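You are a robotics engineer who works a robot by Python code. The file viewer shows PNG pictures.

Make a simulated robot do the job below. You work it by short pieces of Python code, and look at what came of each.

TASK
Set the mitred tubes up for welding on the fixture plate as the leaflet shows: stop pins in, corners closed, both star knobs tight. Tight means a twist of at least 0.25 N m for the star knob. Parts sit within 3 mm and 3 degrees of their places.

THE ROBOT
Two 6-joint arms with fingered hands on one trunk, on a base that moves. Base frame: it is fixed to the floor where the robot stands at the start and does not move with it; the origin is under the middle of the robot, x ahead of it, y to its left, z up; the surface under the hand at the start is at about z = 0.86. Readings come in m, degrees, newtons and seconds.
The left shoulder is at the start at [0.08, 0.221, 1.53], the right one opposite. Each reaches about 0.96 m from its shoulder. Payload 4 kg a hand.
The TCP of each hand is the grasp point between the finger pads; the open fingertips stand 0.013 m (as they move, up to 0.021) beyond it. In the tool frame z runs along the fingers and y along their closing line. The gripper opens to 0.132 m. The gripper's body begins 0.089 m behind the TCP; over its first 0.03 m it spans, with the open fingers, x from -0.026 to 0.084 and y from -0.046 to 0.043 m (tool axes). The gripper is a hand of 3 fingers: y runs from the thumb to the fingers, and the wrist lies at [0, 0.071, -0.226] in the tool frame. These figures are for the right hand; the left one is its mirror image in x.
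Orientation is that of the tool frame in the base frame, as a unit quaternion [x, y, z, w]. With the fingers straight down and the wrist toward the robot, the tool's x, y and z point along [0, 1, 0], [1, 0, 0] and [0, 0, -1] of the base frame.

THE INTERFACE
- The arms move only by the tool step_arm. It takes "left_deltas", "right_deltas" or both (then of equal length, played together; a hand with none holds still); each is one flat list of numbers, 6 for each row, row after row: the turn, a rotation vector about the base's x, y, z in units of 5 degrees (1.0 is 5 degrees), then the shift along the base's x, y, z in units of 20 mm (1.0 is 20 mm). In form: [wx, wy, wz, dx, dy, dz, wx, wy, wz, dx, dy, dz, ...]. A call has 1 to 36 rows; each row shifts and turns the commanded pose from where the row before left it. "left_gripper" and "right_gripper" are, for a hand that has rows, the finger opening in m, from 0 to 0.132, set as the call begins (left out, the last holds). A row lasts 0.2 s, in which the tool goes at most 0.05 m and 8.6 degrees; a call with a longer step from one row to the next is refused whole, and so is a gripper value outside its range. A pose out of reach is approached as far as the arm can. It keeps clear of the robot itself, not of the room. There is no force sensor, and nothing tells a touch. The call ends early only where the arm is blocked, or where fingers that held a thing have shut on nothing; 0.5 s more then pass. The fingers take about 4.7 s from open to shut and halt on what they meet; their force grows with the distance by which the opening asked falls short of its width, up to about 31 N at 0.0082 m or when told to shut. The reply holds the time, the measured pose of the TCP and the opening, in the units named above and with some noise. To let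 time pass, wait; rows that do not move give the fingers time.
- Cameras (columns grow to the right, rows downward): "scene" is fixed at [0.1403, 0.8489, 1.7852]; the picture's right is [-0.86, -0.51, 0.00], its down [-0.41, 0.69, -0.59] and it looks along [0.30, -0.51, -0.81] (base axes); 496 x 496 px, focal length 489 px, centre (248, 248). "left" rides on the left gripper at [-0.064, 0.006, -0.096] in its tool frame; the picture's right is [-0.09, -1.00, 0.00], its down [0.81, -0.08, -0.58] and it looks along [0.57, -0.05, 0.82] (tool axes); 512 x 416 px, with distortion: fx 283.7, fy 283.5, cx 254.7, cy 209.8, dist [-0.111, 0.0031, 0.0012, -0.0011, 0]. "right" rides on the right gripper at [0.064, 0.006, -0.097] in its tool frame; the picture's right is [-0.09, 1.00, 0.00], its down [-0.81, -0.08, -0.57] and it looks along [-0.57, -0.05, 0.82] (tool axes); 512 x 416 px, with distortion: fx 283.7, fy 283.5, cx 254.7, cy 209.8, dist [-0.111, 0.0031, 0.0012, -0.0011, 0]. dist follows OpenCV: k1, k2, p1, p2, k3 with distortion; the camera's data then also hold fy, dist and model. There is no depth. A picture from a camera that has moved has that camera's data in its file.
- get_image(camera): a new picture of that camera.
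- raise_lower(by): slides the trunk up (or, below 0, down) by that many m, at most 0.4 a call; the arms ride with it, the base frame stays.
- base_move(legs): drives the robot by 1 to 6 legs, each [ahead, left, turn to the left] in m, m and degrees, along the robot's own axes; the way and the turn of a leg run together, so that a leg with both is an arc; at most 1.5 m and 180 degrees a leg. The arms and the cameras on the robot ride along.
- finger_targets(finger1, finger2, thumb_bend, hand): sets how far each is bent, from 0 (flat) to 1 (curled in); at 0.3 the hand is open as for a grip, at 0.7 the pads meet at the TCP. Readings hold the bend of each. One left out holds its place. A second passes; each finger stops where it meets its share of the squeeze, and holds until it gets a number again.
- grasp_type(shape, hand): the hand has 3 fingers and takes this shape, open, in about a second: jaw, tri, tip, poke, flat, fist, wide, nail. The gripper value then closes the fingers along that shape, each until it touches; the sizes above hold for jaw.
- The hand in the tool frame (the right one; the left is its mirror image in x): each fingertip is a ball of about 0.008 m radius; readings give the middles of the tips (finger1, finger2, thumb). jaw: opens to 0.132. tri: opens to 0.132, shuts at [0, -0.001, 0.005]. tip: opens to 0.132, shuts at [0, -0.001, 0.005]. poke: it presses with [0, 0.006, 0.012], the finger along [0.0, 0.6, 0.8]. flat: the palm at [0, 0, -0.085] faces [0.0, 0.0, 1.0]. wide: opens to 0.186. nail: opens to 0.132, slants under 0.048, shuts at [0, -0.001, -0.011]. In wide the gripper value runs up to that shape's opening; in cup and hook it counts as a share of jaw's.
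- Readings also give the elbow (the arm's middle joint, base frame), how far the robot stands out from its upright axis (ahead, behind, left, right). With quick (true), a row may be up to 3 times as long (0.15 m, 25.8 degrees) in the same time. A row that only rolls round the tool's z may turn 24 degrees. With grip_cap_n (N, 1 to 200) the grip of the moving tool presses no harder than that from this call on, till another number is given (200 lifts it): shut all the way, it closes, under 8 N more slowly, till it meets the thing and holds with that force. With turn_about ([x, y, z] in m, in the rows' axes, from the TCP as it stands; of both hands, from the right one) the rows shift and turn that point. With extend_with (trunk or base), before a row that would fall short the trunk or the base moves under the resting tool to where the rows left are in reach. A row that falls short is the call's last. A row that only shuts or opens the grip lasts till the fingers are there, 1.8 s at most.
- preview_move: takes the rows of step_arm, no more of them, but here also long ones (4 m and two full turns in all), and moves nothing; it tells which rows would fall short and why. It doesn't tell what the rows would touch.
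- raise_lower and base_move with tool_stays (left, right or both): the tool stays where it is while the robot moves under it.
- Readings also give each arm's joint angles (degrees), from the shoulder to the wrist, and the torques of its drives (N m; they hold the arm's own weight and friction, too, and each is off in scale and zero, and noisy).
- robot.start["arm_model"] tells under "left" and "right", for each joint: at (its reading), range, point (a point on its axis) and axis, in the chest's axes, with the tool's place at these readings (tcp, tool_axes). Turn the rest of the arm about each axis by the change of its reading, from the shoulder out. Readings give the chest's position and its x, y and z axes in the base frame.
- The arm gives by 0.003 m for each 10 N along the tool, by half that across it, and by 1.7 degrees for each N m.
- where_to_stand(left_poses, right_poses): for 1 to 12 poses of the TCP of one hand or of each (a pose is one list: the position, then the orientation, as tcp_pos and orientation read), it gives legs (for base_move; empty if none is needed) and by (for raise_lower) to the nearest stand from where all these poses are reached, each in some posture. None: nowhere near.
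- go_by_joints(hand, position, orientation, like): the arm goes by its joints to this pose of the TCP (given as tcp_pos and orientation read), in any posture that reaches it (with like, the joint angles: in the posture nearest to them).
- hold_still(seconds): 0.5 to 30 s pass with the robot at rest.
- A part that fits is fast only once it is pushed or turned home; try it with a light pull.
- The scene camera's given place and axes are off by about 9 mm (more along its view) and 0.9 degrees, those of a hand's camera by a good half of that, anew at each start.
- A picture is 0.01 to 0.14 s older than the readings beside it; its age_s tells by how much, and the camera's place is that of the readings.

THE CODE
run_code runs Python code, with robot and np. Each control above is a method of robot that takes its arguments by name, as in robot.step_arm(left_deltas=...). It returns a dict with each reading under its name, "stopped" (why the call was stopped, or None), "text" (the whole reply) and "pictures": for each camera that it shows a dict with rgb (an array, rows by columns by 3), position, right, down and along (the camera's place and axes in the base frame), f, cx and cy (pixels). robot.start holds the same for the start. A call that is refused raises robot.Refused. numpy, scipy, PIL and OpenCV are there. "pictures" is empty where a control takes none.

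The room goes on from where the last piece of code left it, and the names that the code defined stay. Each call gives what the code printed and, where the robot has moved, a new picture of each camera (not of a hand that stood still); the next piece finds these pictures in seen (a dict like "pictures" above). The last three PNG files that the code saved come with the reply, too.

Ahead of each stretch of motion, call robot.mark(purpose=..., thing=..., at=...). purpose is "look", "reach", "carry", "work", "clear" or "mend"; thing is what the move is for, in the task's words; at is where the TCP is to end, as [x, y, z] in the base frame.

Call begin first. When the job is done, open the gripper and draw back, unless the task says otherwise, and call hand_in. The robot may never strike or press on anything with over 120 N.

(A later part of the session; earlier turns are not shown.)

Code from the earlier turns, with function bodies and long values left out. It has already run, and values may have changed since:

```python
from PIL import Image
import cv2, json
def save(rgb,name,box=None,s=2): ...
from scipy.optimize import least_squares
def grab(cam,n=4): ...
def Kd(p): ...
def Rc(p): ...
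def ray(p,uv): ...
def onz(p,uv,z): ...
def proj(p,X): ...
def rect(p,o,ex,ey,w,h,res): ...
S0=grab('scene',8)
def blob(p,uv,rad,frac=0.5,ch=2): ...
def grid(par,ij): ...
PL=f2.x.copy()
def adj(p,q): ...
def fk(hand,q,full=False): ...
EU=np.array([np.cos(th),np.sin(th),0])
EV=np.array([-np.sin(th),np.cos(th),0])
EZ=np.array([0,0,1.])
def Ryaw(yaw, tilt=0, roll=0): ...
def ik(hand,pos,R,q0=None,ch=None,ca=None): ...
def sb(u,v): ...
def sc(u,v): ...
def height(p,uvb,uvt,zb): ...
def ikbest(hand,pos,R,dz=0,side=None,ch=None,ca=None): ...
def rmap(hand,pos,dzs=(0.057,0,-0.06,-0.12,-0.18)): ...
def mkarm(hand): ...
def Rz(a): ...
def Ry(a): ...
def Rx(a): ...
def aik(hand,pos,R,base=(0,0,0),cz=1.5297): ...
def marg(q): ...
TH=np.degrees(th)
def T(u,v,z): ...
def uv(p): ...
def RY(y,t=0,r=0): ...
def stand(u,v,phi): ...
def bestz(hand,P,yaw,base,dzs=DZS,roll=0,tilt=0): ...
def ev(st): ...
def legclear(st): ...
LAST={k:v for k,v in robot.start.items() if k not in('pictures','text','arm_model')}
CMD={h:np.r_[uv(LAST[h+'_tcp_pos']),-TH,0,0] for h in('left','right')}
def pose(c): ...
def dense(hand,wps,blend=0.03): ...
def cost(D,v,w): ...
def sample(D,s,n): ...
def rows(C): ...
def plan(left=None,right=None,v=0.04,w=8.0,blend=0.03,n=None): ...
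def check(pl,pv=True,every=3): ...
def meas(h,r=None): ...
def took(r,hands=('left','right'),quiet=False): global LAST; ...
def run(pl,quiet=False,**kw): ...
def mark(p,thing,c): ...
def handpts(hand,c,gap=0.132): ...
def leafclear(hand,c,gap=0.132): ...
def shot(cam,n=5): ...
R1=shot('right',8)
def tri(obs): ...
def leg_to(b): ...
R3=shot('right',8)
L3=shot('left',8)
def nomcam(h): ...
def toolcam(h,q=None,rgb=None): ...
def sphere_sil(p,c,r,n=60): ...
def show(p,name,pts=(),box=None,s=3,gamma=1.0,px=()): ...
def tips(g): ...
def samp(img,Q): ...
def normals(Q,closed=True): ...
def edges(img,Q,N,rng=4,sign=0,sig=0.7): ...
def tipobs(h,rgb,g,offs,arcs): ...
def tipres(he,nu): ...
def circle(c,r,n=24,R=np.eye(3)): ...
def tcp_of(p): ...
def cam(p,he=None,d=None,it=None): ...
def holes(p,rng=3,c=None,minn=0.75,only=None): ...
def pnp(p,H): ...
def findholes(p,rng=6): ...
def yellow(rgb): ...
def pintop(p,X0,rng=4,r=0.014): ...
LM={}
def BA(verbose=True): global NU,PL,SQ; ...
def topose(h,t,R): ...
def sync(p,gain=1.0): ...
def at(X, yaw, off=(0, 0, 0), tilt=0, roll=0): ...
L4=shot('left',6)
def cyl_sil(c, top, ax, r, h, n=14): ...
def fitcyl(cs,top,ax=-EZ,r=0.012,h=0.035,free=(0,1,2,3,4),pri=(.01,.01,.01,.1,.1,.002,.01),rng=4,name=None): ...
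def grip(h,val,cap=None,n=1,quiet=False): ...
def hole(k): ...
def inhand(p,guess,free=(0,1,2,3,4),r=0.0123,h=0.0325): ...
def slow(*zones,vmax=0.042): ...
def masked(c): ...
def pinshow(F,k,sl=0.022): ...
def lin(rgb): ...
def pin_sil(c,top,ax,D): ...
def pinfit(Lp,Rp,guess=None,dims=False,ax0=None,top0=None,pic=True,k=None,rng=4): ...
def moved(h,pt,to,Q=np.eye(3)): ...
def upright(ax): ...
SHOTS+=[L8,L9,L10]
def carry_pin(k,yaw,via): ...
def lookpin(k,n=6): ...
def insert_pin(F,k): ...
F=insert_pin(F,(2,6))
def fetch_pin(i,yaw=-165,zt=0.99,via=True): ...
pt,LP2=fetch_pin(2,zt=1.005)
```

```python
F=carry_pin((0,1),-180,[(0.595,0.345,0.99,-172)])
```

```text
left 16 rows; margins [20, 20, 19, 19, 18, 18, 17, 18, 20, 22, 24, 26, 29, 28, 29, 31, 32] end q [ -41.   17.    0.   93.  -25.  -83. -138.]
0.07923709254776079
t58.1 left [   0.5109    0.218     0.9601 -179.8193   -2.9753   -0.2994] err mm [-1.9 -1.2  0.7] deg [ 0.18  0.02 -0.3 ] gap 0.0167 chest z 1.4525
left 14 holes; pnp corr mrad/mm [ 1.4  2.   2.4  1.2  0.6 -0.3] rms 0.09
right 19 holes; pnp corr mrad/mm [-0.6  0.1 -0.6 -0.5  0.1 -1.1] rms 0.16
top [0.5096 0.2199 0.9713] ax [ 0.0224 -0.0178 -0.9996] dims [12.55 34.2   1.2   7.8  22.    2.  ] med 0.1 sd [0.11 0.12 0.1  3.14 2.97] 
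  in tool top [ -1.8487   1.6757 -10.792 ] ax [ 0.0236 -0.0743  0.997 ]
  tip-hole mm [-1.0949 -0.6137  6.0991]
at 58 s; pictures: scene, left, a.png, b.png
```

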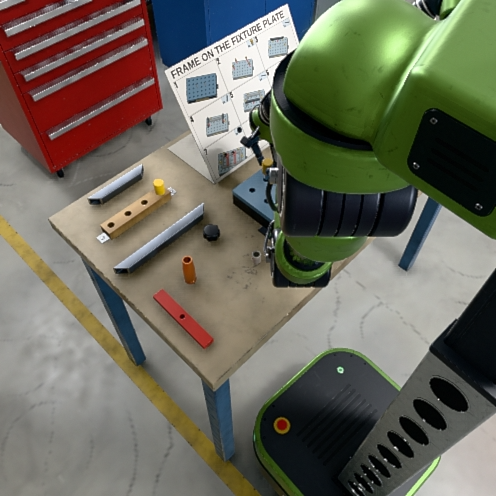

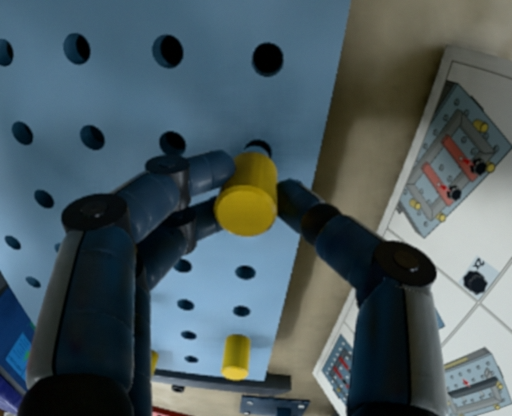

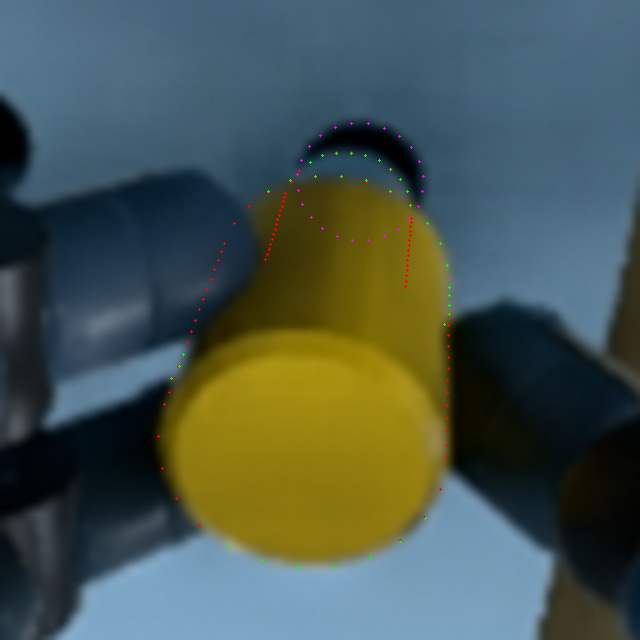

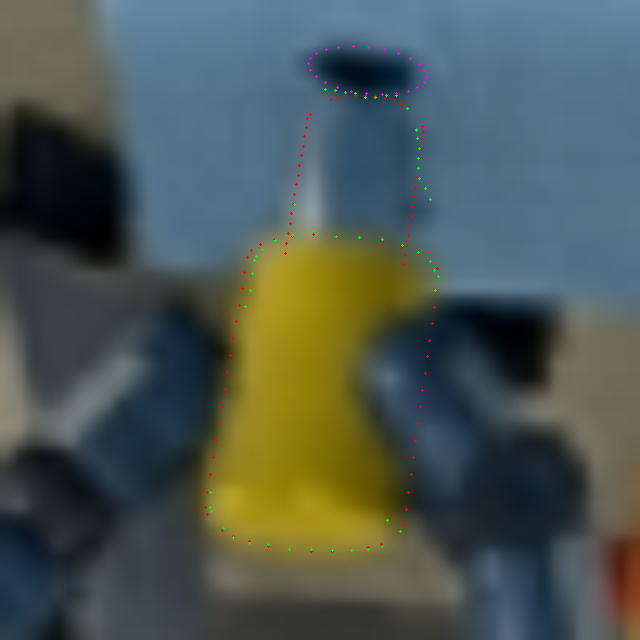

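```python
F=insert_pin(F,(0,1))
```

```text
t59.6 left [   0.5141    0.2196    0.9467 -179.8044   -3.6763   -0.7064] err mm [-0.5  0.4  1.4] deg [0.15 0.28 0.06] gap 0.0167 chest z 1.4525
[-0.36, 18.91, -1.05, 9.3, -0.66, 0.39, -0.24]
left 12 holes; pnp corr mrad/mm [ 1.4  1.4  1.6  0.6 -0.8 -0.5] rms 0.07
right 18 holes; pnp corr mrad/mm [ 0.  -0.5 -1.4 -0.9  0.  -1.3] rms 0.09
top [0.5126 0.2198 0.9574] ax [-0.004  -0.0035 -1.    ] dims [12.55 34.2   1.2   7.8  22.    2.  ] med 0.12 sd [0.13 0.2  0.13 4.08 7.68] 
  in tool top [ -0.1773   1.5523 -10.5927] ax [ 0.0168 -0.0605  0.998 ]
  tip-hole mm [ 0.369   0.095  -7.7703]
t60.8 left [   0.5152    0.2199    0.932  -179.804    -3.8372   -0.6873] err mm [0.5 0.7 3.1] deg [0.15 0.12 0.08] gap 0.0166 chest z 1.4533
[1.59, 15.53, -1.08, 7.42, -0.73, 0.22, -0.28]
left 13 holes; pnp corr mrad/mm [ 3.3 -0.2  0.6 -0.2 -0.5 -0.6] rms 0.08
right 18 holes; pnp corr mrad/mm [-0.3 -0.6 -1.3 -0.9  0.  -1.2] rms 0.1
top [0.5125 0.2196 0.9426] ax [-0.004  -0.0077 -1.    ] dims [12.55 34.2   1.2   7.8  22.    2.  ] med 0.12 sd [0.13 0.19 0.12 4.51 9.56] 
  in tool top [ -0.4484   2.5111 -10.3127] ax [ 0.0199 -0.0632  0.9978]
  tip-hole mm [  0.2666  -0.3411 -22.5922]
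at 61 s; pictures: scene, left, a.png, b.png
```

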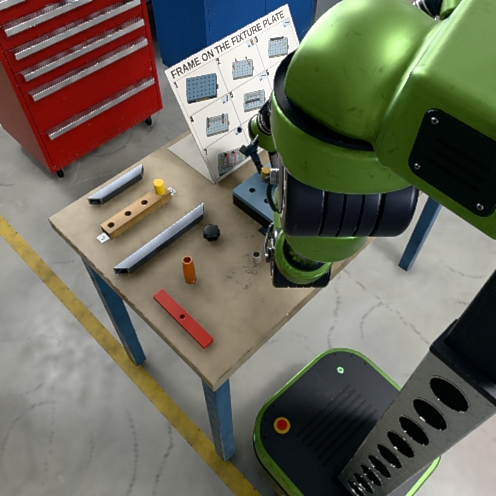

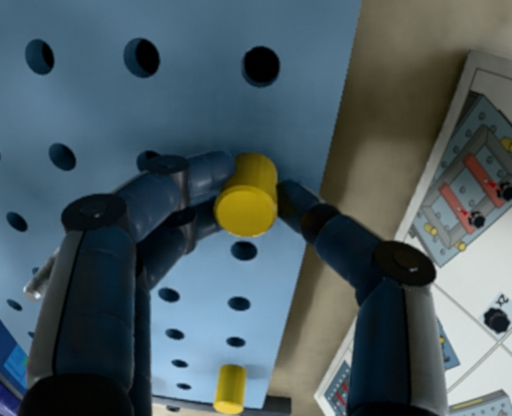

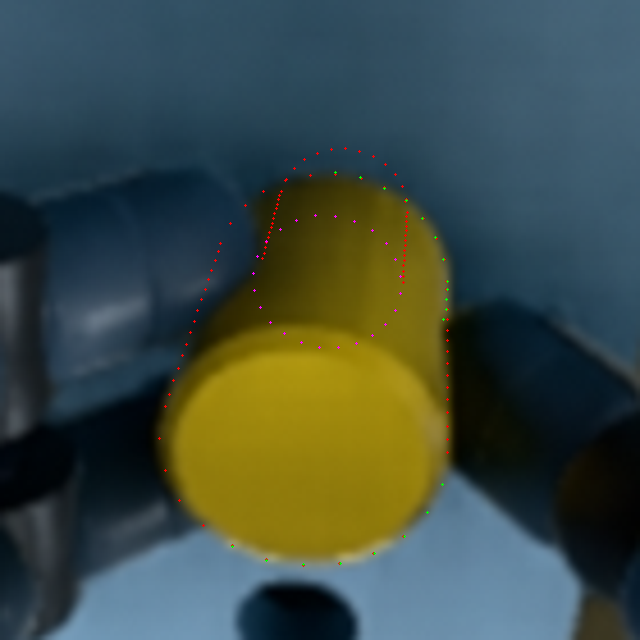

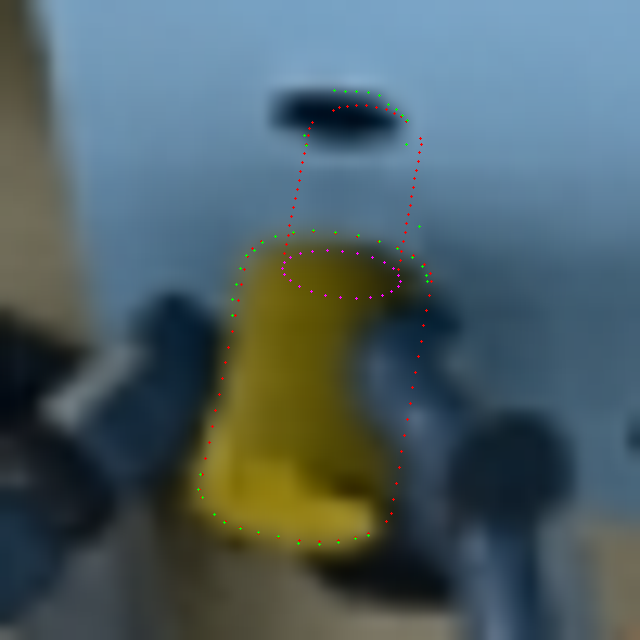

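```python
pt,LP3=fetch_pin(3,zt=0.985,via=False)
if abs(pt[0])<0.0025 and abs(pt[1]-0.001)<0.0025:
    r=grip('left',0.0,20)
    if 0.013<r['left_finger_gap']<0.02:
        F=carry_pin((2,0),-180,[(0.55,0.345,0.99,-172)])
```

```text
left 14 rows; margins [33, 33, 33, 30, 28, 28, 26, 25, 24, 23, 23, 24, 25, 25, 25] end q [ -13.   25.    0.   72.  -20.  -66. -146.]
0.062072958810631206
t65.3 left [   0.6863    0.421     0.9071 -165.1982   -3.0004    0.0535] err mm [-0.2  0.2 -0.8] deg [-0.2  -0.    0.05] gap 0.0477 chest z 1.453
pin in tool [-0.3357  0.8729  5.3253] 0.2039678598116496
t67.2 left [   0.6865    0.4207    0.9067 -165.28     -3.1602    0.0543] err mm [ 0.  -0.1 -1.2] deg [-0.28 -0.16  0.05] gap 0.0177 chest z 1.4529
[[-0.0123, 0.0151, 0.0058], [0.0114, 0.0139, 0.005], [-0.0007, -0.017, 0.0027]] [0.65, 0.66, 0.64] [0.1, 21.82, -0.61, 10.11, -0.29, 0.29, -0.16]
left 16 rows; margins [25, 25, 25, 24, 24, 23, 22, 22, 23, 24, 26, 24, 21, 19, 19, 21, 21] end q [ -47.    2.    0.  113.  -28.  -89. -136.]
0.09267284266507116
t70.8 left [   0.4126    0.2684    0.9608 -179.9051   -2.9862    0.276 ] err mm [ 0.2 -0.1  1.4] deg [0.09 0.01 0.28] gap 0.0171 chest z 1.4524
left 15 holes; pnp corr mrad/mm [ 2.1  1.   0.2  0.  -0.5 -0.5] rms 0.14
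right 18 holes; pnp corr mrad/mm [-0.4 -0.1 -0.9 -0.7  0.  -1. ] rms 0.15
top [0.411  0.2687 0.972 ] ax [ 0.0369  0.0023 -0.9993] dims [12.55 34.2   1.2   7.8  22.    2.  ] med 0.16 sd [0.11 0.15 0.13 3.26 3.42] 
  in tool top [ -0.3573   2.1895 -11.0213] ax [-0.0063 -0.0899  0.9959]
  tip-hole mm [1.4531 0.0607 6.8232]
at 71 s; pictures: scene, left, a.png, b.png
```

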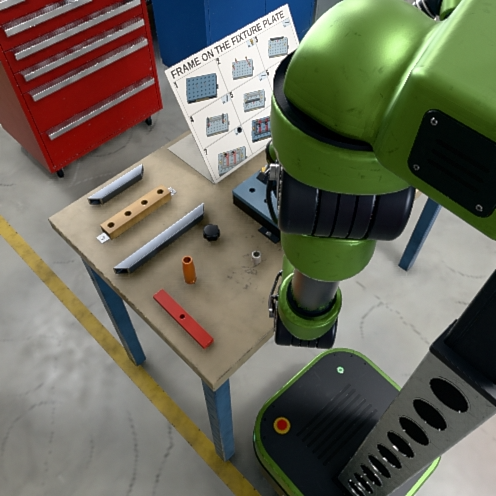

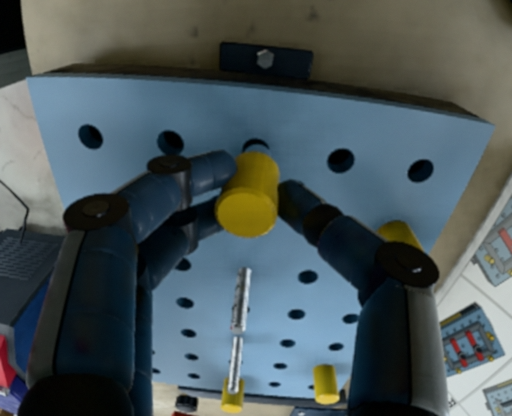

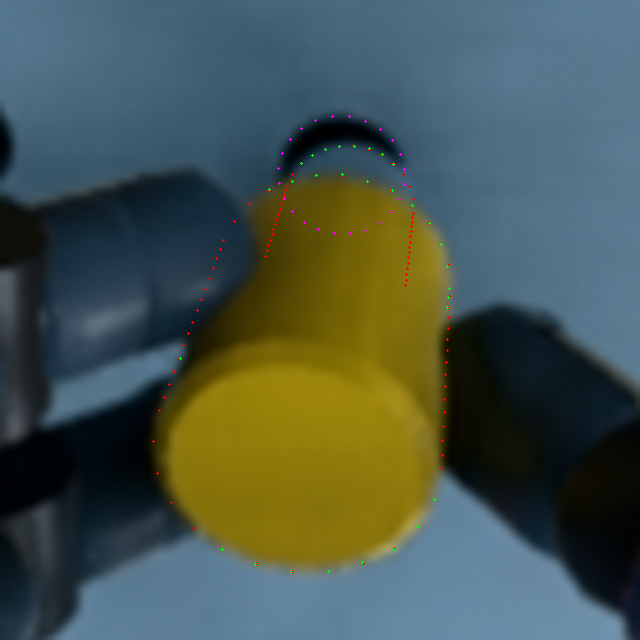

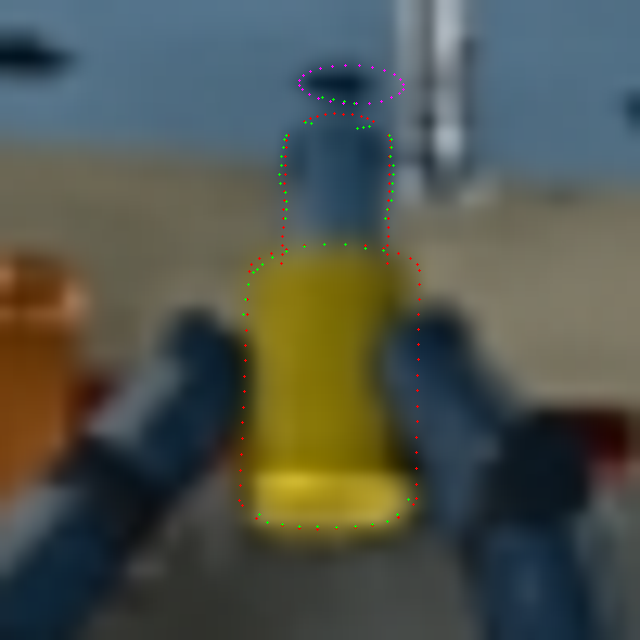

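```python
F=insert_pin(F,(2,0))
BA()
def topview(p,u0,u1,v0,v1,z,res=0.0005,name=None,gamma=0.8,grid_=0.05,pts=(),c=None):
    im=rect(c or cam(p),T(u1,v1,z),-EV,-EU,v1-v0,u1-u0,res); im=(255*(im/255)**gamma).astype(np.uint8).copy()
    if grid_:
        for u in np.arange(np.ceil(u0/grid_),u1/grid_)*grid_:
            y=int((u1-u)/res); cv2.line(im,(0,y),(8,y),(255,0,0)); cv2.putText(im,'%.2f'%u,(10,y+4),0,0.4,(255,0,0))
        for v in np.arange(np.ceil(v0/grid_),v1/grid_)*grid_:
            x=int((v1-v)/res); cv2.line(im,(x,0),(x,8),(255,0,0)); cv2.putText(im,'%.2f'%v,(x-14,20),0,0.4,(255,0,0))
    for X in pts:
        for q in X: cv2.circle(im,(int(round((v1-q[1])/res)),int(round((u1-q[0])/res))),1,(0,255,0),-1)
    if name: Image.fromarray(im).save(name)
    return im
a=topview(L3,0.5,0.85,0.3,0.67,0.88,0.0006); b=topview(S0,0.5,0.85,0.3,0.67,0.88,0.0006)
Image.fromarray(np.hstack([a,b])).save('c.png')
```

```text
t72.3 left [   0.4123    0.2682    0.9456 -179.8292   -4.5651    0.0537] err mm [ 0.1 -0.3  1. ] deg [ 0.18  0.02 -0.05] gap 0.017 chest z 1.4523
[-0.51, 10.93, -0.39, 8.1, -0.5, 0.21, -0.12]
left 14 holes; pnp corr mrad/mm [ 2.1  1.1 -0.8  0.5  0.3 -0.3] rms 0.1
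right 18 holes; pnp corr mrad/mm [-0.2 -0.4 -0.6 -0.8 -0.1 -1.1] rms 0.08
top [0.4108 0.2689 0.9572] ax [ 0.0083 -0.0121 -0.9999] dims [12.55 34.2   1.2   7.8  22.    2.  ] med 0.2 sd [0.13 0.22 0.15 5.27 8.57] 
  in tool top [ -1.3501   1.7823 -11.1938] ax [ 0.0111 -0.0868  0.9962]
  tip-hole mm [-0.3912 -0.4592 -7.9252]
t73.5 left [   0.4126    0.2669    0.9312 -179.8284   -4.4042    0.0345] err mm [ 0.4 -1.5  2.9] deg [ 0.18  0.18 -0.06] gap 0.0169 chest z 1.4524
[-0.28, 9.57, -0.65, 7.0, -0.05, 0.28, -0.14]
left 14 holes; pnp corr mrad/mm [ 2.5  1.7 -0.7  1.   0.1 -0. ] rms 0.15
right 18 holes; pnp corr mrad/mm [-0.3 -0.1 -1.  -0.7 -0.  -1.2] rms 0.08
top [0.4114 0.2685 0.943 ] ax [-0.0119  0.0051 -0.9999] dims [12.55 34.2   1.2   7.8  22.    2.  ] med 0.11 sd [0.14 0.21 0.13 4.77 9.31] 
  in tool top [ -1.2355   1.0804 -11.7356] ax [-0.0062 -0.0656  0.9978]
  tip-hole mm [ -0.9242   0.0509 -22.1949]
cost 98.9 720
L [-3.9 -0.9  0.2 -2.4 -1.8 -5. ] +- [1.  1.5 1.2 0.3 0.2 1. ]
R [-3.6  4.8 -2.6  5.3 -0.2 -0.9] +- [1.4 1.7 1.5 0.3 0.3 1. ]
S [ 4.1  6.3 10.8  6.3 -5.   7.6] +- [1.5 1.5 1.3 2.  1.8 2.4]
nu [-0.6 -0.1  0.6  0.3] +- [0.1 0.3 1.  0.3]
int [ 0.5 -1.5 -1.  -0.8  1.3 -3.   0.5 -0.7 -0.2 -0.  -0.1 -0.1] +- [1.4 1.  1.4 0.4 1.3 1.4 1.6 1.3 1.9 1.9 2.  2. ]
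plate [0.4127 0.1186 0.9091] 0.43657598143840737 +- [0.2 0.3 1.  0.9]
pin0 [0.6843 0.5707 0.9185] [0.6 0.5 1.4]
pin1 [0.6843 0.5208 0.9184] [0.6 0.6 1.3]
pin2 [0.6848 0.471  0.9184] [0.5 0.8 1.3]
pin3 [0.6852 0.4211 0.9185] [0.5 0.9 1.3]
d rms [0.59 0.46 0.63 0.5  0.39 0.35]
at 73 s; pictures: scene, left, a.png, b.png, c.png
```

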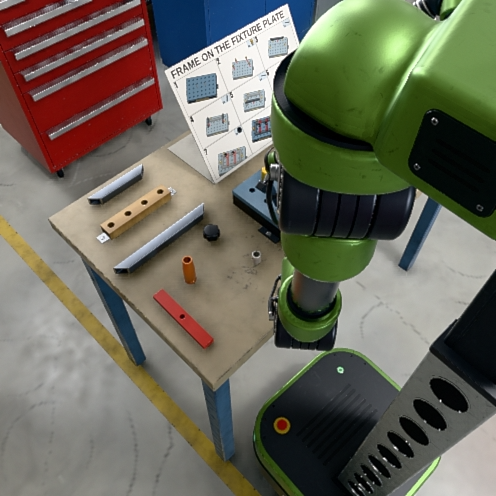

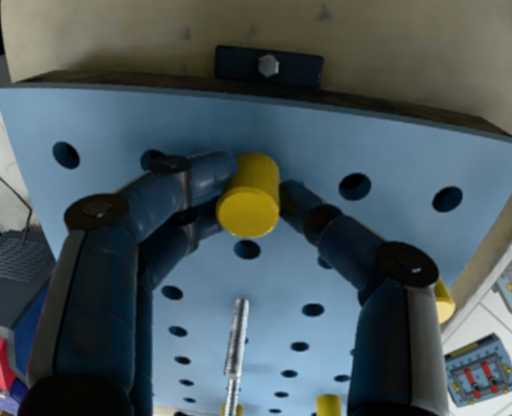

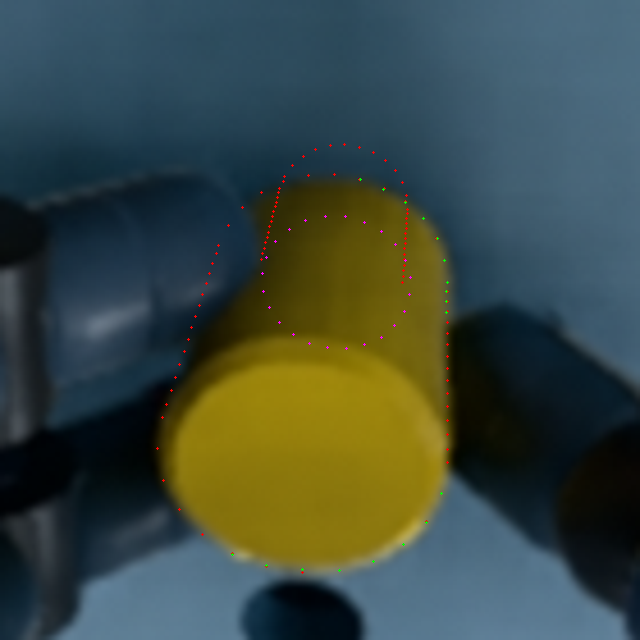

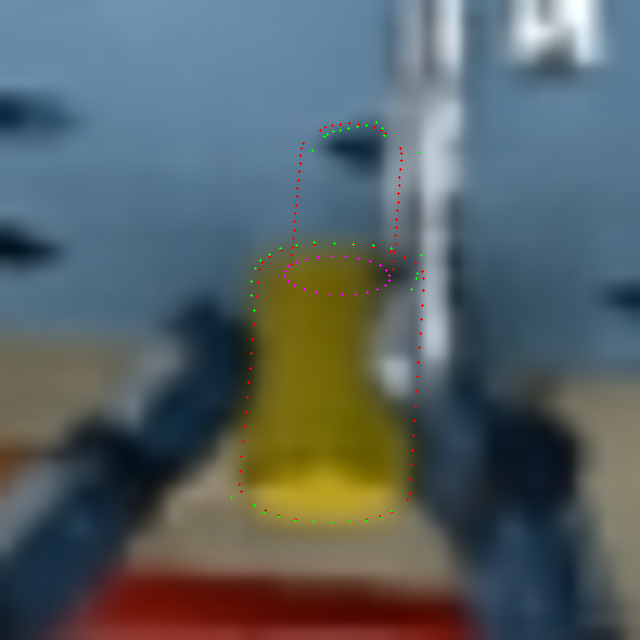

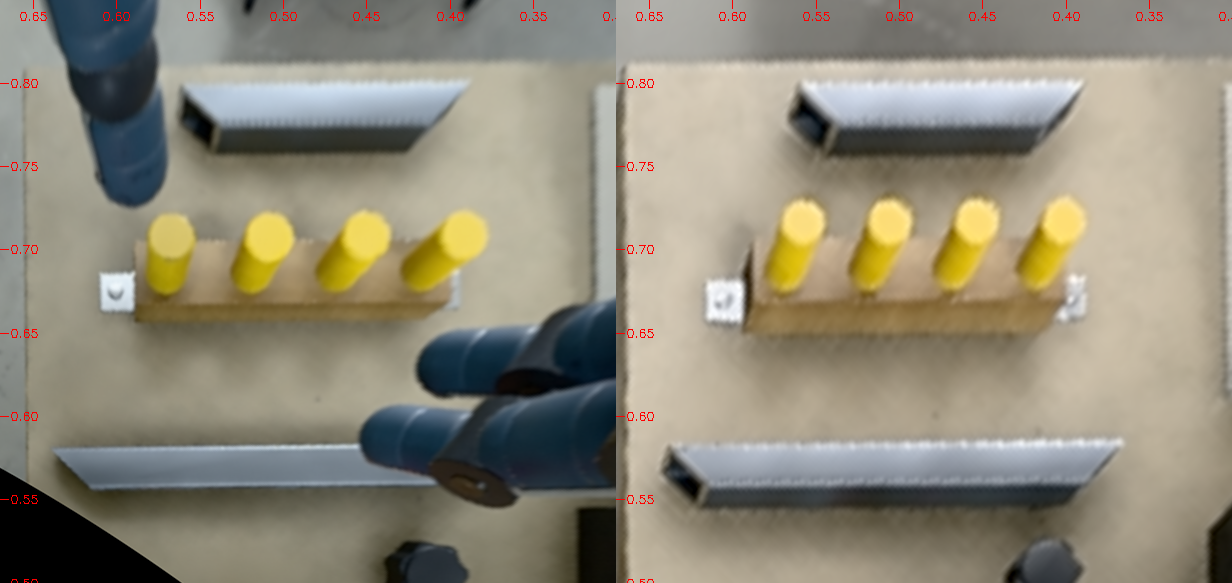

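```python
def fmask(p):
    m=np.zeros(p['rgb'].shape[:2],np.uint8); h=p['cam']
    if h=='scene': return m
    g=p['reading'][h+'_finger_gap']; G=[0.017,0.049,0.075,0.132]
    I=lambda a:np.array([np.interp(g,G,[x[0] for x in a]),np.interp(g,G,[x[1] for x in a])])
    tc=toolcam(h); tp=proj(tc,p['reading'][h+'_fingertips'])
    mir=(lambda q:q) if h=='left' else (lambda q:np.array([508-q[0],q[1]+16]))
    d1=I([(166,182),(126,182),(100,185),(58,182)]); m1=I([(100,232),(62,235),(42,240),(33,240)]); d2=I([(178,236),(142,232),(118,236),(80,240)])
    dt=I([(325,227),(356,228),(378,230),(417,232)]); mt=I([(400,277),(432,285),(444,288),(436,290)])
    def cap(a,b,r): cv2.line(m,tuple(int(x) for x in a),tuple(int(x) for x in b),1,int(2*r))
    cap(tp[0],mir(d1),25); cap(mir(d1),mir(m1),32); cap(mir(m1),mir((70,416)),42); cap(mir((75,340)),mir((70,416)),62)
    cap(tp[1],mir(d2),24); cap(mir(d2),mir(m1+[22,45]),28); cap(mir(m1+[22,45]),mir((120,416)),32)
    cap(tp[2],mir(dt),24); cap(mir(dt),mir(mt),30); cap(mir(mt),mir((405,416)),44); cap(mir((410,360)),mir((405,416)),54)
    return m
def tubepoly(L,W=0.025): return np.array([[L/2,W/2],[-L/2,W/2],[-L/2+W,-W/2],[L/2-W,-W/2]])
def boxpoly(L,W): return np.array([[L/2,W/2],[-L/2,W/2],[-L/2,-W/2],[L/2,-W/2]])
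def verts(o):
    # o: u,v,ztop,heading of the long side's outward normal (deg, table frame), L,W,H, pitch, roll
    poly=(tubepoly if o['kind']=='tube' else boxpoly)(o['L'],o['W'])
    R=Rz(np.radians(o['a']-90+TH))@Ry(np.radians(o.get('pitch',0)))@Rx(np.radians(o.get('roll',0)))
    V=np.r_[np.c_[poly,np.zeros(4)],np.c_[poly,np.full(4,-o['H'])]]
    return T(o['u'],o['v'],o['z'])+V@R.T
def visedges(c,V):
    ctr=V.mean(0); faces=[[0,1,2,3],[4,5,6,7]]+[[i,(i+1)%4,(i+1)%4+4,i+4] for i in range(4)]; ed=set()
    for f in faces:
        n=np.cross(V[f[1]]-V[f[0]],V[f[2]]-V[f[1]]); n/=np.linalg.norm(n); n*=np.sign(n@(V[f[0]]-ctr)); d=c['position']-V[f].mean(0)
        if n@d/np.linalg.norm(d)>0.03:
            for i in range(4): ed.add(tuple(sorted((f[i],f[(i+1)%4]))))
    out=[]
    for a,b in sorted(ed):
        n=max(6,int(np.linalg.norm(V[a]-V[b])/0.005))
        out+=[(a,b,t) for t in (np.arange(n)+1)/(n+1)]
    out=np.array(out); return out[:,0].astype(int),out[:,1].astype(int),out[:,2:]
def epts(c,V,ed,dt=0): a,b,t=ed; return proj(c,V[a]+(V[b]-V[a])*(t+dt))
SIG=dict(u=.005,v=.005,z=.003,a=3,L=.003,W=.002,H=.004,pitch=2,roll=3)
def fitobj(ps,o,free=('u','v','a'),rng=5,pic='a.png',sig={},occ=(),quiet=False,thr=2.5):
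    cs=[(pnp(p,p['holes'])[0] if len(p.get('holes',()))>=4 else cam(p)) for p in ps]; ms=[fmask(p) for p in ps]
    for c,m in zip(cs,ms):
        for X in occ:
            Q=proj(c,X); Q=Q[Q[:,0]>-999]
            if len(Q)>2: 
                hl=cv2.convexHull(Q.astype(np.int32)); cv2.fillConvexPoly(m,hl,1); cv2.polylines(m,[hl],True,1,4)
    pr=np.array([sig.get(k,SIG[k]) for k in free]); mod=lambda x:dict(o,**{k:o.get(k,0)+x[i]*pr[i] for i,k in enumerate(free)}); x=np.zeros(len(free))
    for it in range(5):
        V=verts(mod(x)); ob=[]
        for c,m in zip(cs,ms):
            ed=visedges(c,V); Q=epts(c,V,ed); t=epts(c,V,ed,0.001)-Q; N=np.c_[t[:,1],-t[:,0]]; N/=np.linalg.norm(N,axis=1)[:,None]+1e-12
            rg=[rng,rng*0.7,2.5,2,1.6][it]*(0.6 if c['cam']=='scene' else 1)
            E,st=edges(c['rgb'],Q,N,rg); g=(st>thr)&(samp(m[...,None].astype(float),Q)[:,0]<0.1); ob.append((ed,E,N,g))
        def res(x):
            V=verts(mod(x)); return np.r_[np.concatenate([((epts(c,V,ed)-E)*N).sum(1)[g]/0.5 for c,(ed,E,N,g) in zip(cs,ob)]),x]
        s=least_squares(res,x,loss='soft_l1' if it<2 else 'cauchy'); x=s.x
    o2=mod(x); sd=np.sqrt(np.diag(np.linalg.inv(s.jac.T@s.jac)))*pr
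    if not quiet: print({k:(round(float(o2[k]),4),round(float(e),4)) for k,e in zip(free,sd)},'med px',round(np.median(np.abs(s.fun))*.5,2),[int(g.sum()) for _,_,_,g in ob])
    if pic:
        tiles=[]
        for c,(ed,E,N,g) in zip(cs,ob):
            Q=epts(c,verts(o2),ed); Hh,Ww=c['rgb'].shape[:2]; k=(Q[:,0]>0)&(Q[:,0]<Ww)&(Q[:,1]>0)&(Q[:,1]<Hh)
            if k.sum()<3: continue
            lo=np.maximum(Q[k].min(0)-25,0).astype(int); hi=np.minimum(Q[k].max(0)+25,[Ww,Hh]).astype(int)
            s_=min(800/(hi[1]-lo[1]),1500/len(cs)/(hi[0]-lo[0])); show(c,'/tmp/t.bmp',(),(lo[0],lo[1],hi[0],hi[1]),s_,0.7,[Q,E[g]]); tiles.append(np.array(Image.open('/tmp/t.bmp')))
        hh=max(t.shape[0] for t in tiles); Image.fromarray(np.hstack([np.pad(t,((0,hh-t.shape[0]),(0,4),(0,0))) for t in tiles])).save(pic)
    return o2
LL=dict(kind='tube',u=0.571,v=0.502,z=0.88,a=0.4,L=0.275,W=0.025,H=0.022)
LL=fitobj([L3,L4,LP3,S0],LL,('u','v','z','a','L','W','H'))
LS=dict(kind='tube',u=0.787,v=0.476,z=0.88,a=0.4,L=0.175,W=0.025,H=0.022)
LS=fitobj([L3,LP2,L4,S0],LS,('u','v','z','a','L','W','H'),pic='b.png')
q=uv(onz(cam(R1),[(69,77),(356,137)],0.88)); print(q)
RL=dict(kind='tube',u=q[:,0].mean(),v=q[:,1].mean()-0.0125,z=0.88,a=90.4,L=0.275,W=0.025,H=0.022)
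RL=fitobj([R3,SHOTS[14]],RL,('u','v','z','a','L','W','H'),pic='c.png')
```

```text
{'u': (0.5707, 0.0), 'v': (0.503, 0.0001), 'z': (0.882, 0.0001), 'a': (0.6134, 0.0278), 'L': (0.2739, 0.0003), 'W': (0.0241, 0.0001), 'H': (0.021, 0.0001)} med px 0.27 [120, 75, 61, 172]
{'u': (0.7853, 0.0003), 'v': (0.4754, 0.0002), 'z': (0.8826, 0.0004), 'a': (0.4552, 0.0827), 'L': (0.1736, 0.0005), 'W': (0.0252, 0.0001), 'H': (0.0211, 0.0002)} med px 0.2 [127, 66, 79, 126]
[[ 0.5978 -0.1484  0.88  ]
 [ 0.3253 -0.1501  0.88  ]]
{'u': (0.4622, 0.0002), 'v': (-0.1618, 0.0), 'z': (0.8834, 0.0001), 'a': (90.2999, 0.0365), 'L': (0.2723, 0.0004), 'W': (0.0237, 0.0001), 'H': (0.0228, 0.0002)} med px 0.21 [166, 123]
at 73 s; pictures: a.png, b.png, c.png
```

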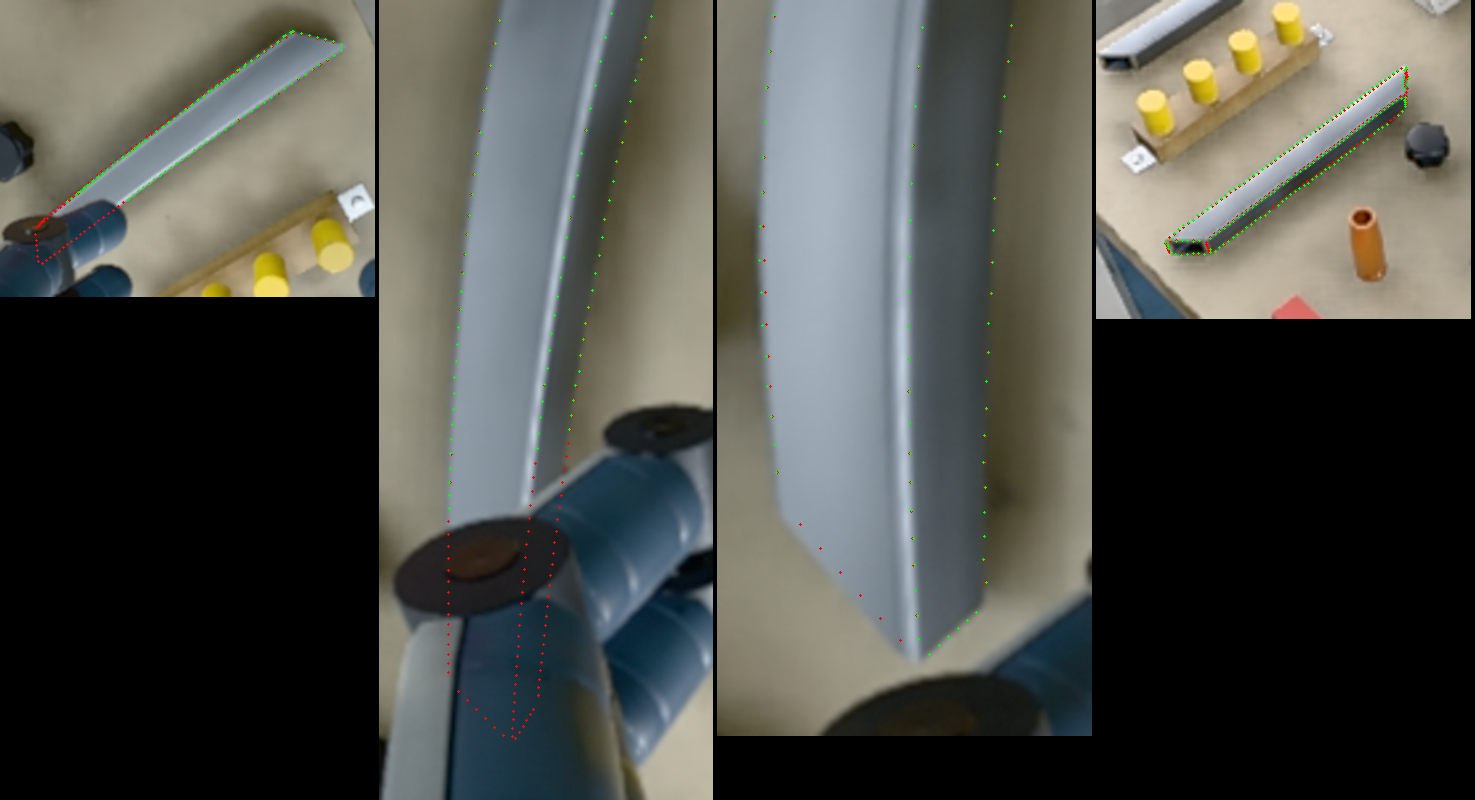

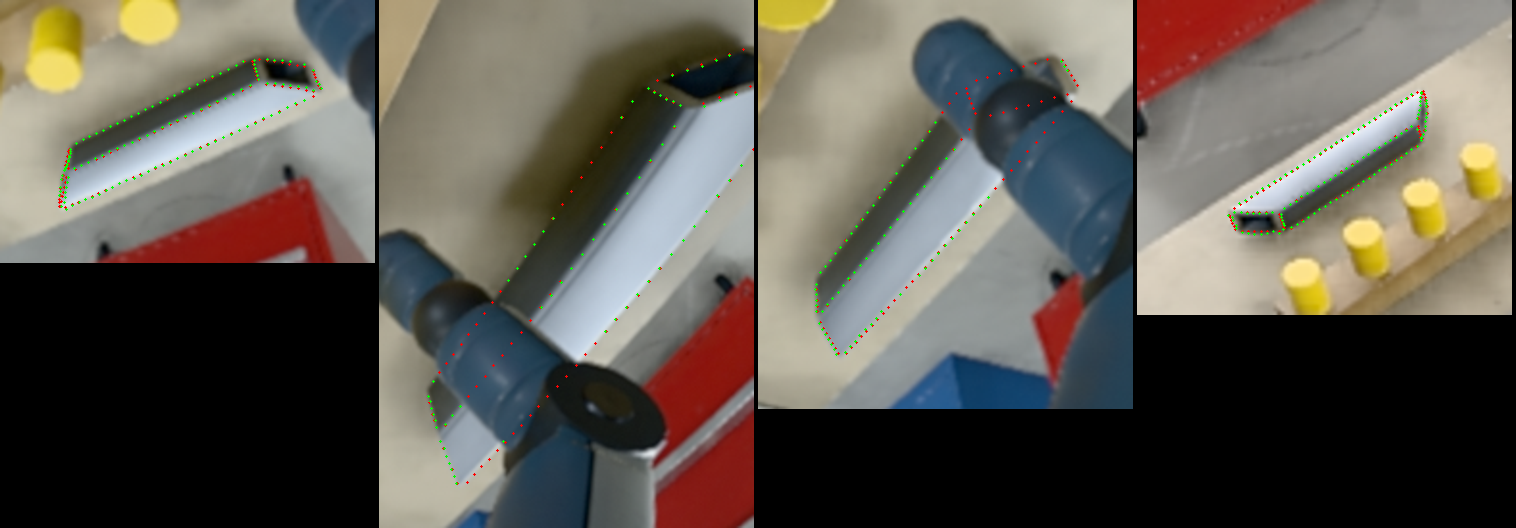

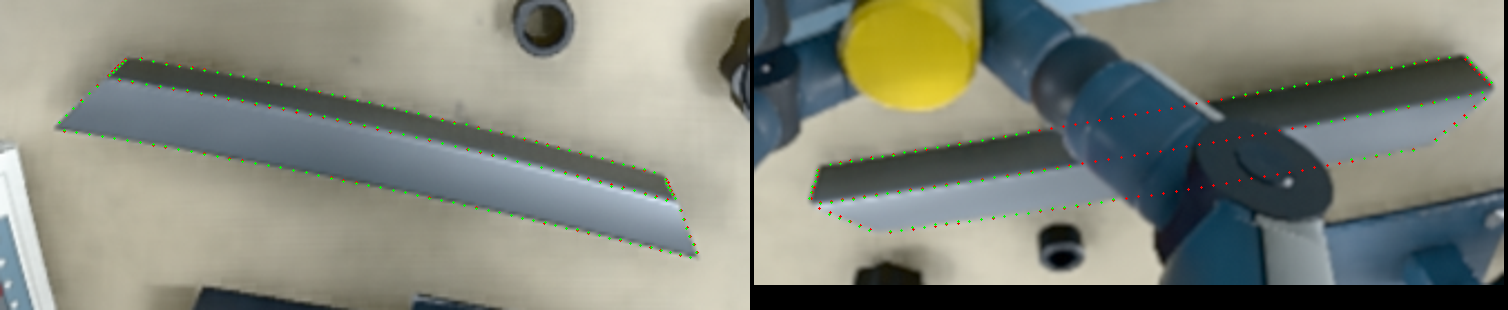

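```python
ZT=0.859
GO=(0,-0.0005,0.0045)
s0=CMD['left'].copy()
g=at([LL['u'],LL['v'],0.8735],-180+LL['a'],GO,tilt=-3.5,roll=-6)
pl=plan(left=[np.r_[s0[:2],0.985,s0[3:]],np.r_[g[:2],0.965,g[3:]],g],v=slow((s0,0.01,0.015),(g,0.015,0.013)),blend=[0.03,0.05]); check(pl)
print(at([0.4877,0.119,0.9235],-179.5,GO,tilt=-3.5,roll=-6),aik('left',*pose(at([0.4877,0.119,0.9235],-179.5,GO,tilt=-3.5,roll=-6)),LAST['robot x, y, heading'],1.453))
noz=uv(onz(cam(S0),[sb(602,597)],ZT))[0]; print('nozzle',noz)
def cylclear(h,C,ctr,rad,ztop,gap):
    o=[]
    for c in C:
        X,r=handpts(h,c,gap); o.append((np.hypot(np.maximum(np.linalg.norm(X[:,:2]-ctr[:2],axis=1)-rad,0),np.maximum(X[:,2]-ztop,0))-r).min())
    return round(min(o),3)
print(cylclear('left',pl['left'],noz,0.014,0.94,0.1))
```

```text
left 15 rows; margins [26, 25, 23, 21, 18, 18, 18, 15, 11, 6, 2, 0, 1, 2, 2, 2] end q [  -8.    4.    0.   96.  -13.  -66. -169.]
every row is in reach
left fingertips at the last pose, as now bent (base frame): [[0.661, 0.369, 0.875], [0.656, 0.345, 0.873], [0.689, 0.349, 0.874]]
[   0.4875    0.1185    0.928  -179.5      -3.5      -6.    ] [ -52.1452   29.3733    0.       68.8838  -33.0683  -81.295  -126.3222]
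nozzle [0.45   0.5277 0.859 ]
0.04
at 73 s; pictures: scene
```

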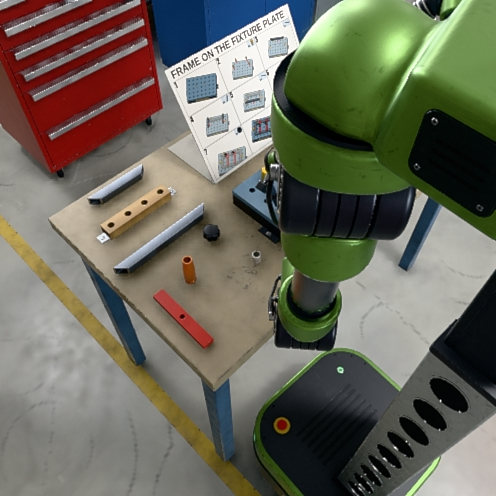

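```python
g=at([LL['u'],LL['v'],0.8735],-180+LL['a'],GO,tilt=-3.5,roll=-8)
def go(purpose,thing,quiet=False,end=None,kw={},**a):
    pl=plan(**a); check(pl,False)
    pv=robot.preview_move(**{h+'_deltas':rows(C[:37]) for h,C in pl.items()})['text']; assert 'every row is in reach' in pv,pv
    if purpose: mark(purpose,thing,next(iter(pl.values()))[-1] if end is None else end)
    return run(pl,quiet,**kw)
mark('clear','stop pin',s0+[0,0,0.045,0,0,0]); grip('left',0.033,quiet=True)
r=go('reach','long mitred tube',left=[np.r_[s0[:2],0.985,s0[3:]],np.r_[g[:2],0.965,g[3:]],g],v=slow((s0,0.01,0.015),(g,0.015,0.013)),blend=[0.03,0.05],kw=dict(left_gripper=0.05))
La=shot('left',5)
LL.update(z=0.883,H=0.023,W=0.0245,L=0.2745)
o=fitobj([La],LL,('u','a'))
if abs(o['u']-LL['u'])<0.003:
    r=grip('left',0.0,200); Lb=shot('left',5); o=fitobj([Lb],LL,('u','v','a'))
```

```text
left 15 rows; margins [26, 25, 23, 21, 18, 18, 18, 15, 11, 6, 2, 1, 2, 2, 3, 3] end q [  -9.    5.    0.   96.  -15.  -66. -169.]
t78.3 left [   0.5749    0.5025    0.8951 -179.2414   -0.4345   -8.1101] err mm [ 4.5  0.1 17.1] deg [ 0.15  3.07 -0.11] gap 0.0495 chest z 1.454
{'u': (0.5727, 0.0001), 'a': (0.8429, 0.0549)} med px 0.3 [48]
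t81.1 left [   0.5784    0.5025    0.8951 -179.6319   -0.7661   -7.9128] err mm [ 7.9  0.1 17.1] deg [-0.25  2.73  0.09] gap 0.0203 chest z 1.4533
[[-0.0124, -0.0125, -0.0044], [0.0122, -0.0031, 0.0019], [0.0003, -0.0293, 0.0009]] [0.8, 0.75, 0.55] [-2.06, -11.19, -1.23, -7.11, 2.87, -3.02, 0.27]
{'u': (0.5726, 0.0001), 'v': (0.5084, 0.0005), 'a': (0.7556, 0.0476)} med px 0.19 [37]
at 81 s; pictures: scene, left, a.png
```

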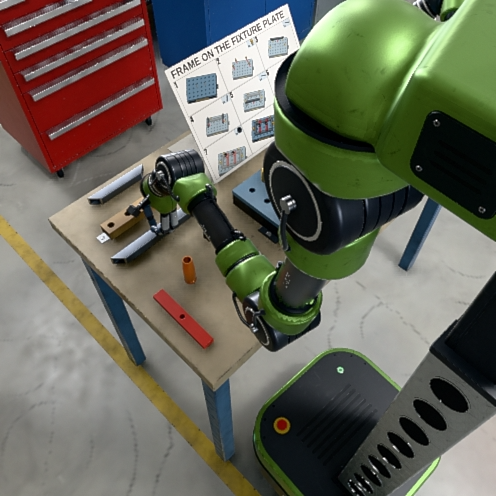

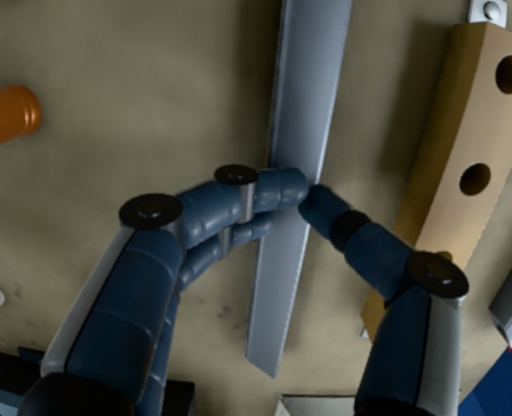

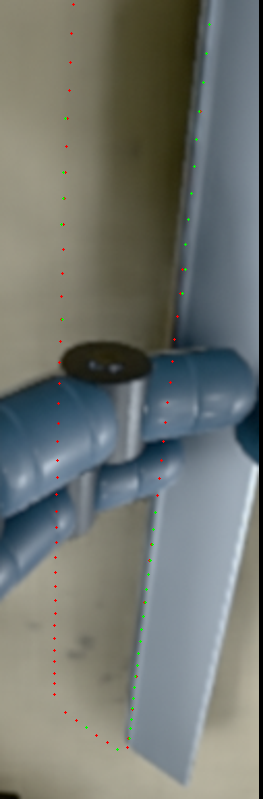

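```python
c=cam(La); V=verts(LL)
show(c,'a.png',(),None,2,0.8,[epts(c,V,visedges(c,V))])
for k in ('left_fingertips','left_bend','left_joint torques','left_joint angles','left_elbow'): print(k,La['reading'][k],LAST[k])
Sx=shot('scene',6); save(Sx['rgb'],'b.png',(80,130,330,370),4.5)
```

```text
left_fingertips [[-0.0122, 0.0328, 0.0049], [0.0125, 0.0331, 0.0065], [-0.0002, -0.0303, 0.0024]] [[-0.0124, -0.0125, -0.0044], [0.0122, -0.0031, 0.0019], [0.0003, -0.0293, 0.0009]]
left_bend [0.55, 0.55, 0.54] [0.8, 0.75, 0.55]
left_joint torques [-1.82, -7.97, -1.07, -6.87, 2.32, -1.85, 0.36] [-2.06, -11.19, -1.23, -7.11, 2.87, -3.02, 0.27]
left_joint angles [-9.1, 3.9, 0.0, 98.5, -15.7, -65.3, -168.3] [-8.9, 4.3, 0.0, 98.2, -15.3, -65.4, -168.7]
left_elbow [0.2962, 0.4899, 1.0785] [0.2973, 0.4873, 1.0785]
at 81 s; pictures: a.png, b.png
```

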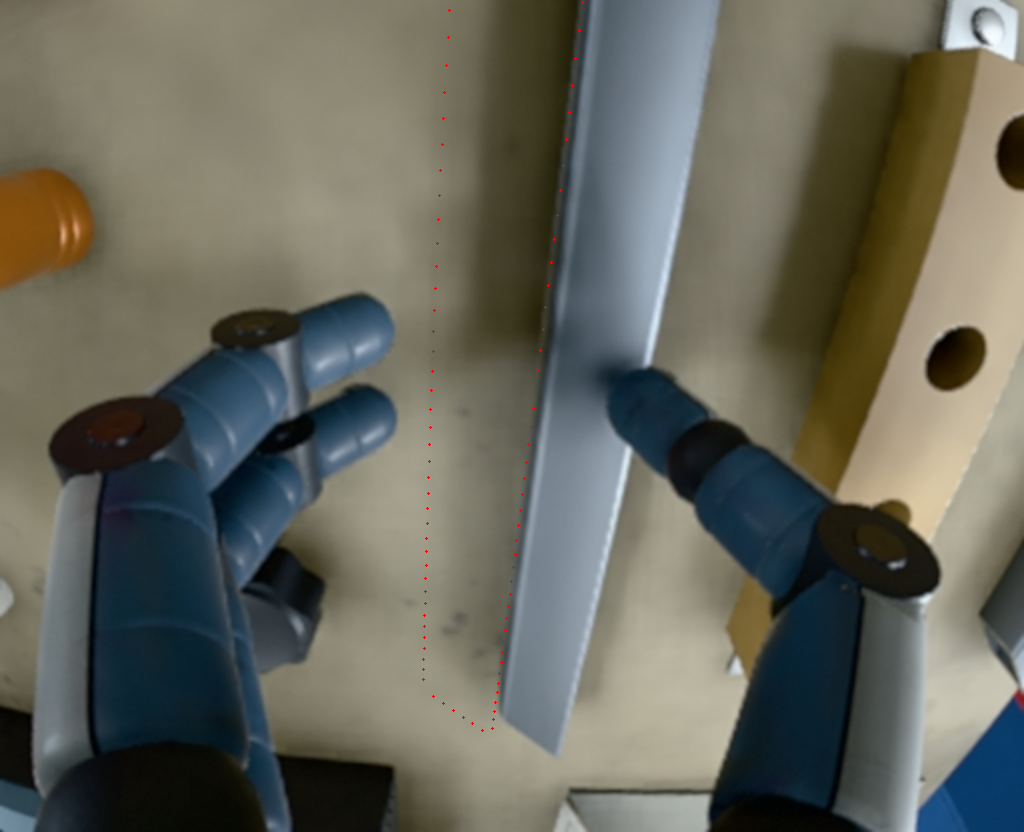

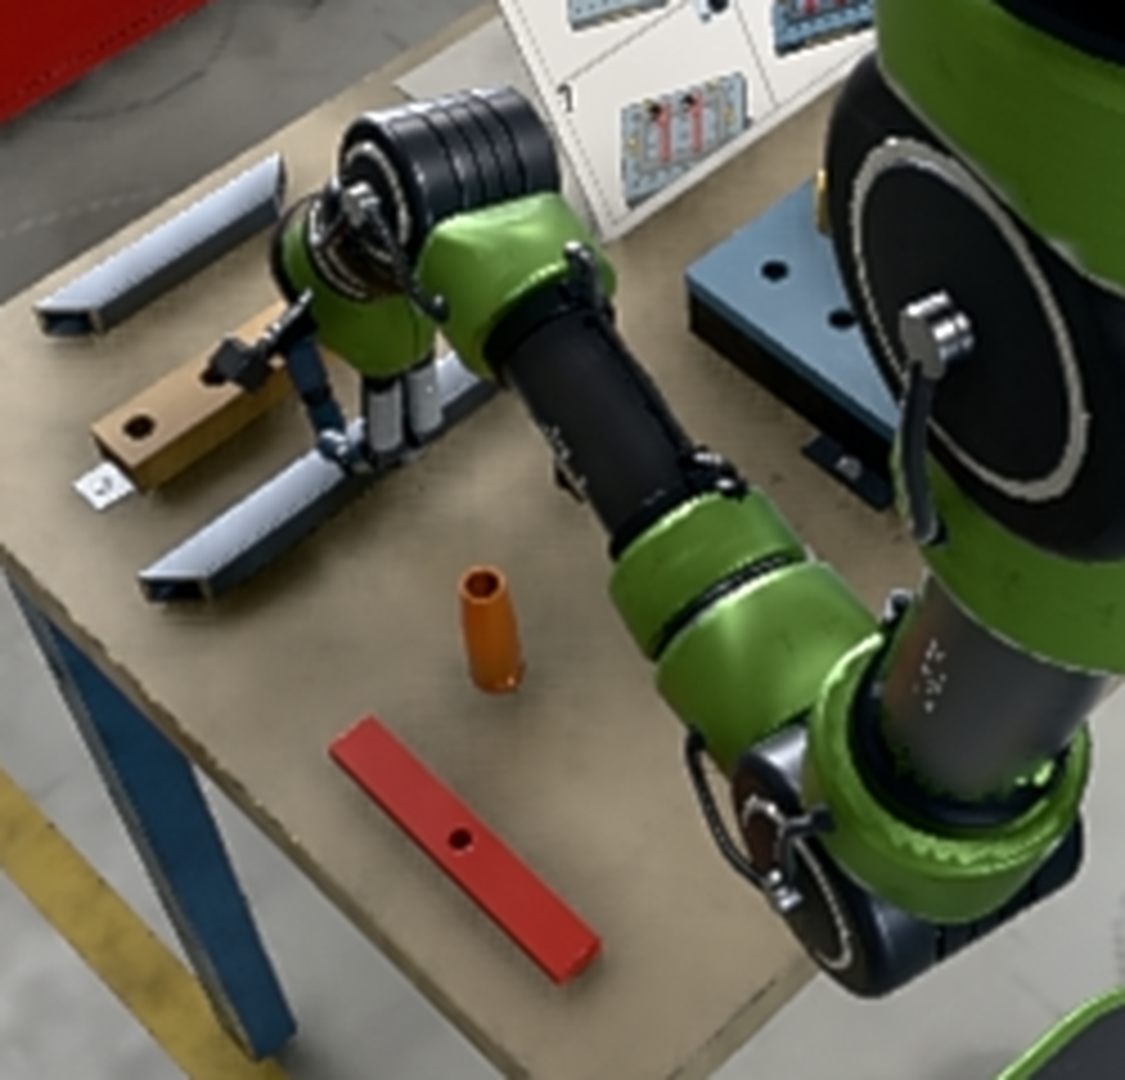

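```python
LL2=fitobj([La,Sx],dict(LL,u=0.597),('u','v','a'),pic='b.png')
s0=CMD['left'].copy()
g=at([LL2['u'],LL2['v'],0.8735],-180+LL2['a'],GO,tilt=-3.5,roll=-8)
mark('mend','long mitred tube',g)
r=run(plan(left=[s0+[0.004,0,0.03,0,0,0]],v=0.012)); print(r['left_joint torques'],r['left_fingertips'])
```

```text
{'u': (0.5969, 0.0001), 'v': (0.5044, 0.0005), 'a': (0.8981, 0.045)} med px 0.37 [106, 115]
t82.7 left [   0.5738    0.5027    0.9086 -179.3627   -3.5486   -8.089 ] err mm [-0.7  0.3  0.6] deg [ 0.02 -0.05 -0.09] gap 0.0134 chest z 1.4528
[-0.02, 15.73, -1.25, 10.72, -0.33, 0.37, -0.23] [[-0.0118, -0.0111, -0.0038], [0.0117, 0.0065, 0.0074], [0.0, -0.0191, 0.0006]]
at 83 s; pictures: scene, left, b.png
```

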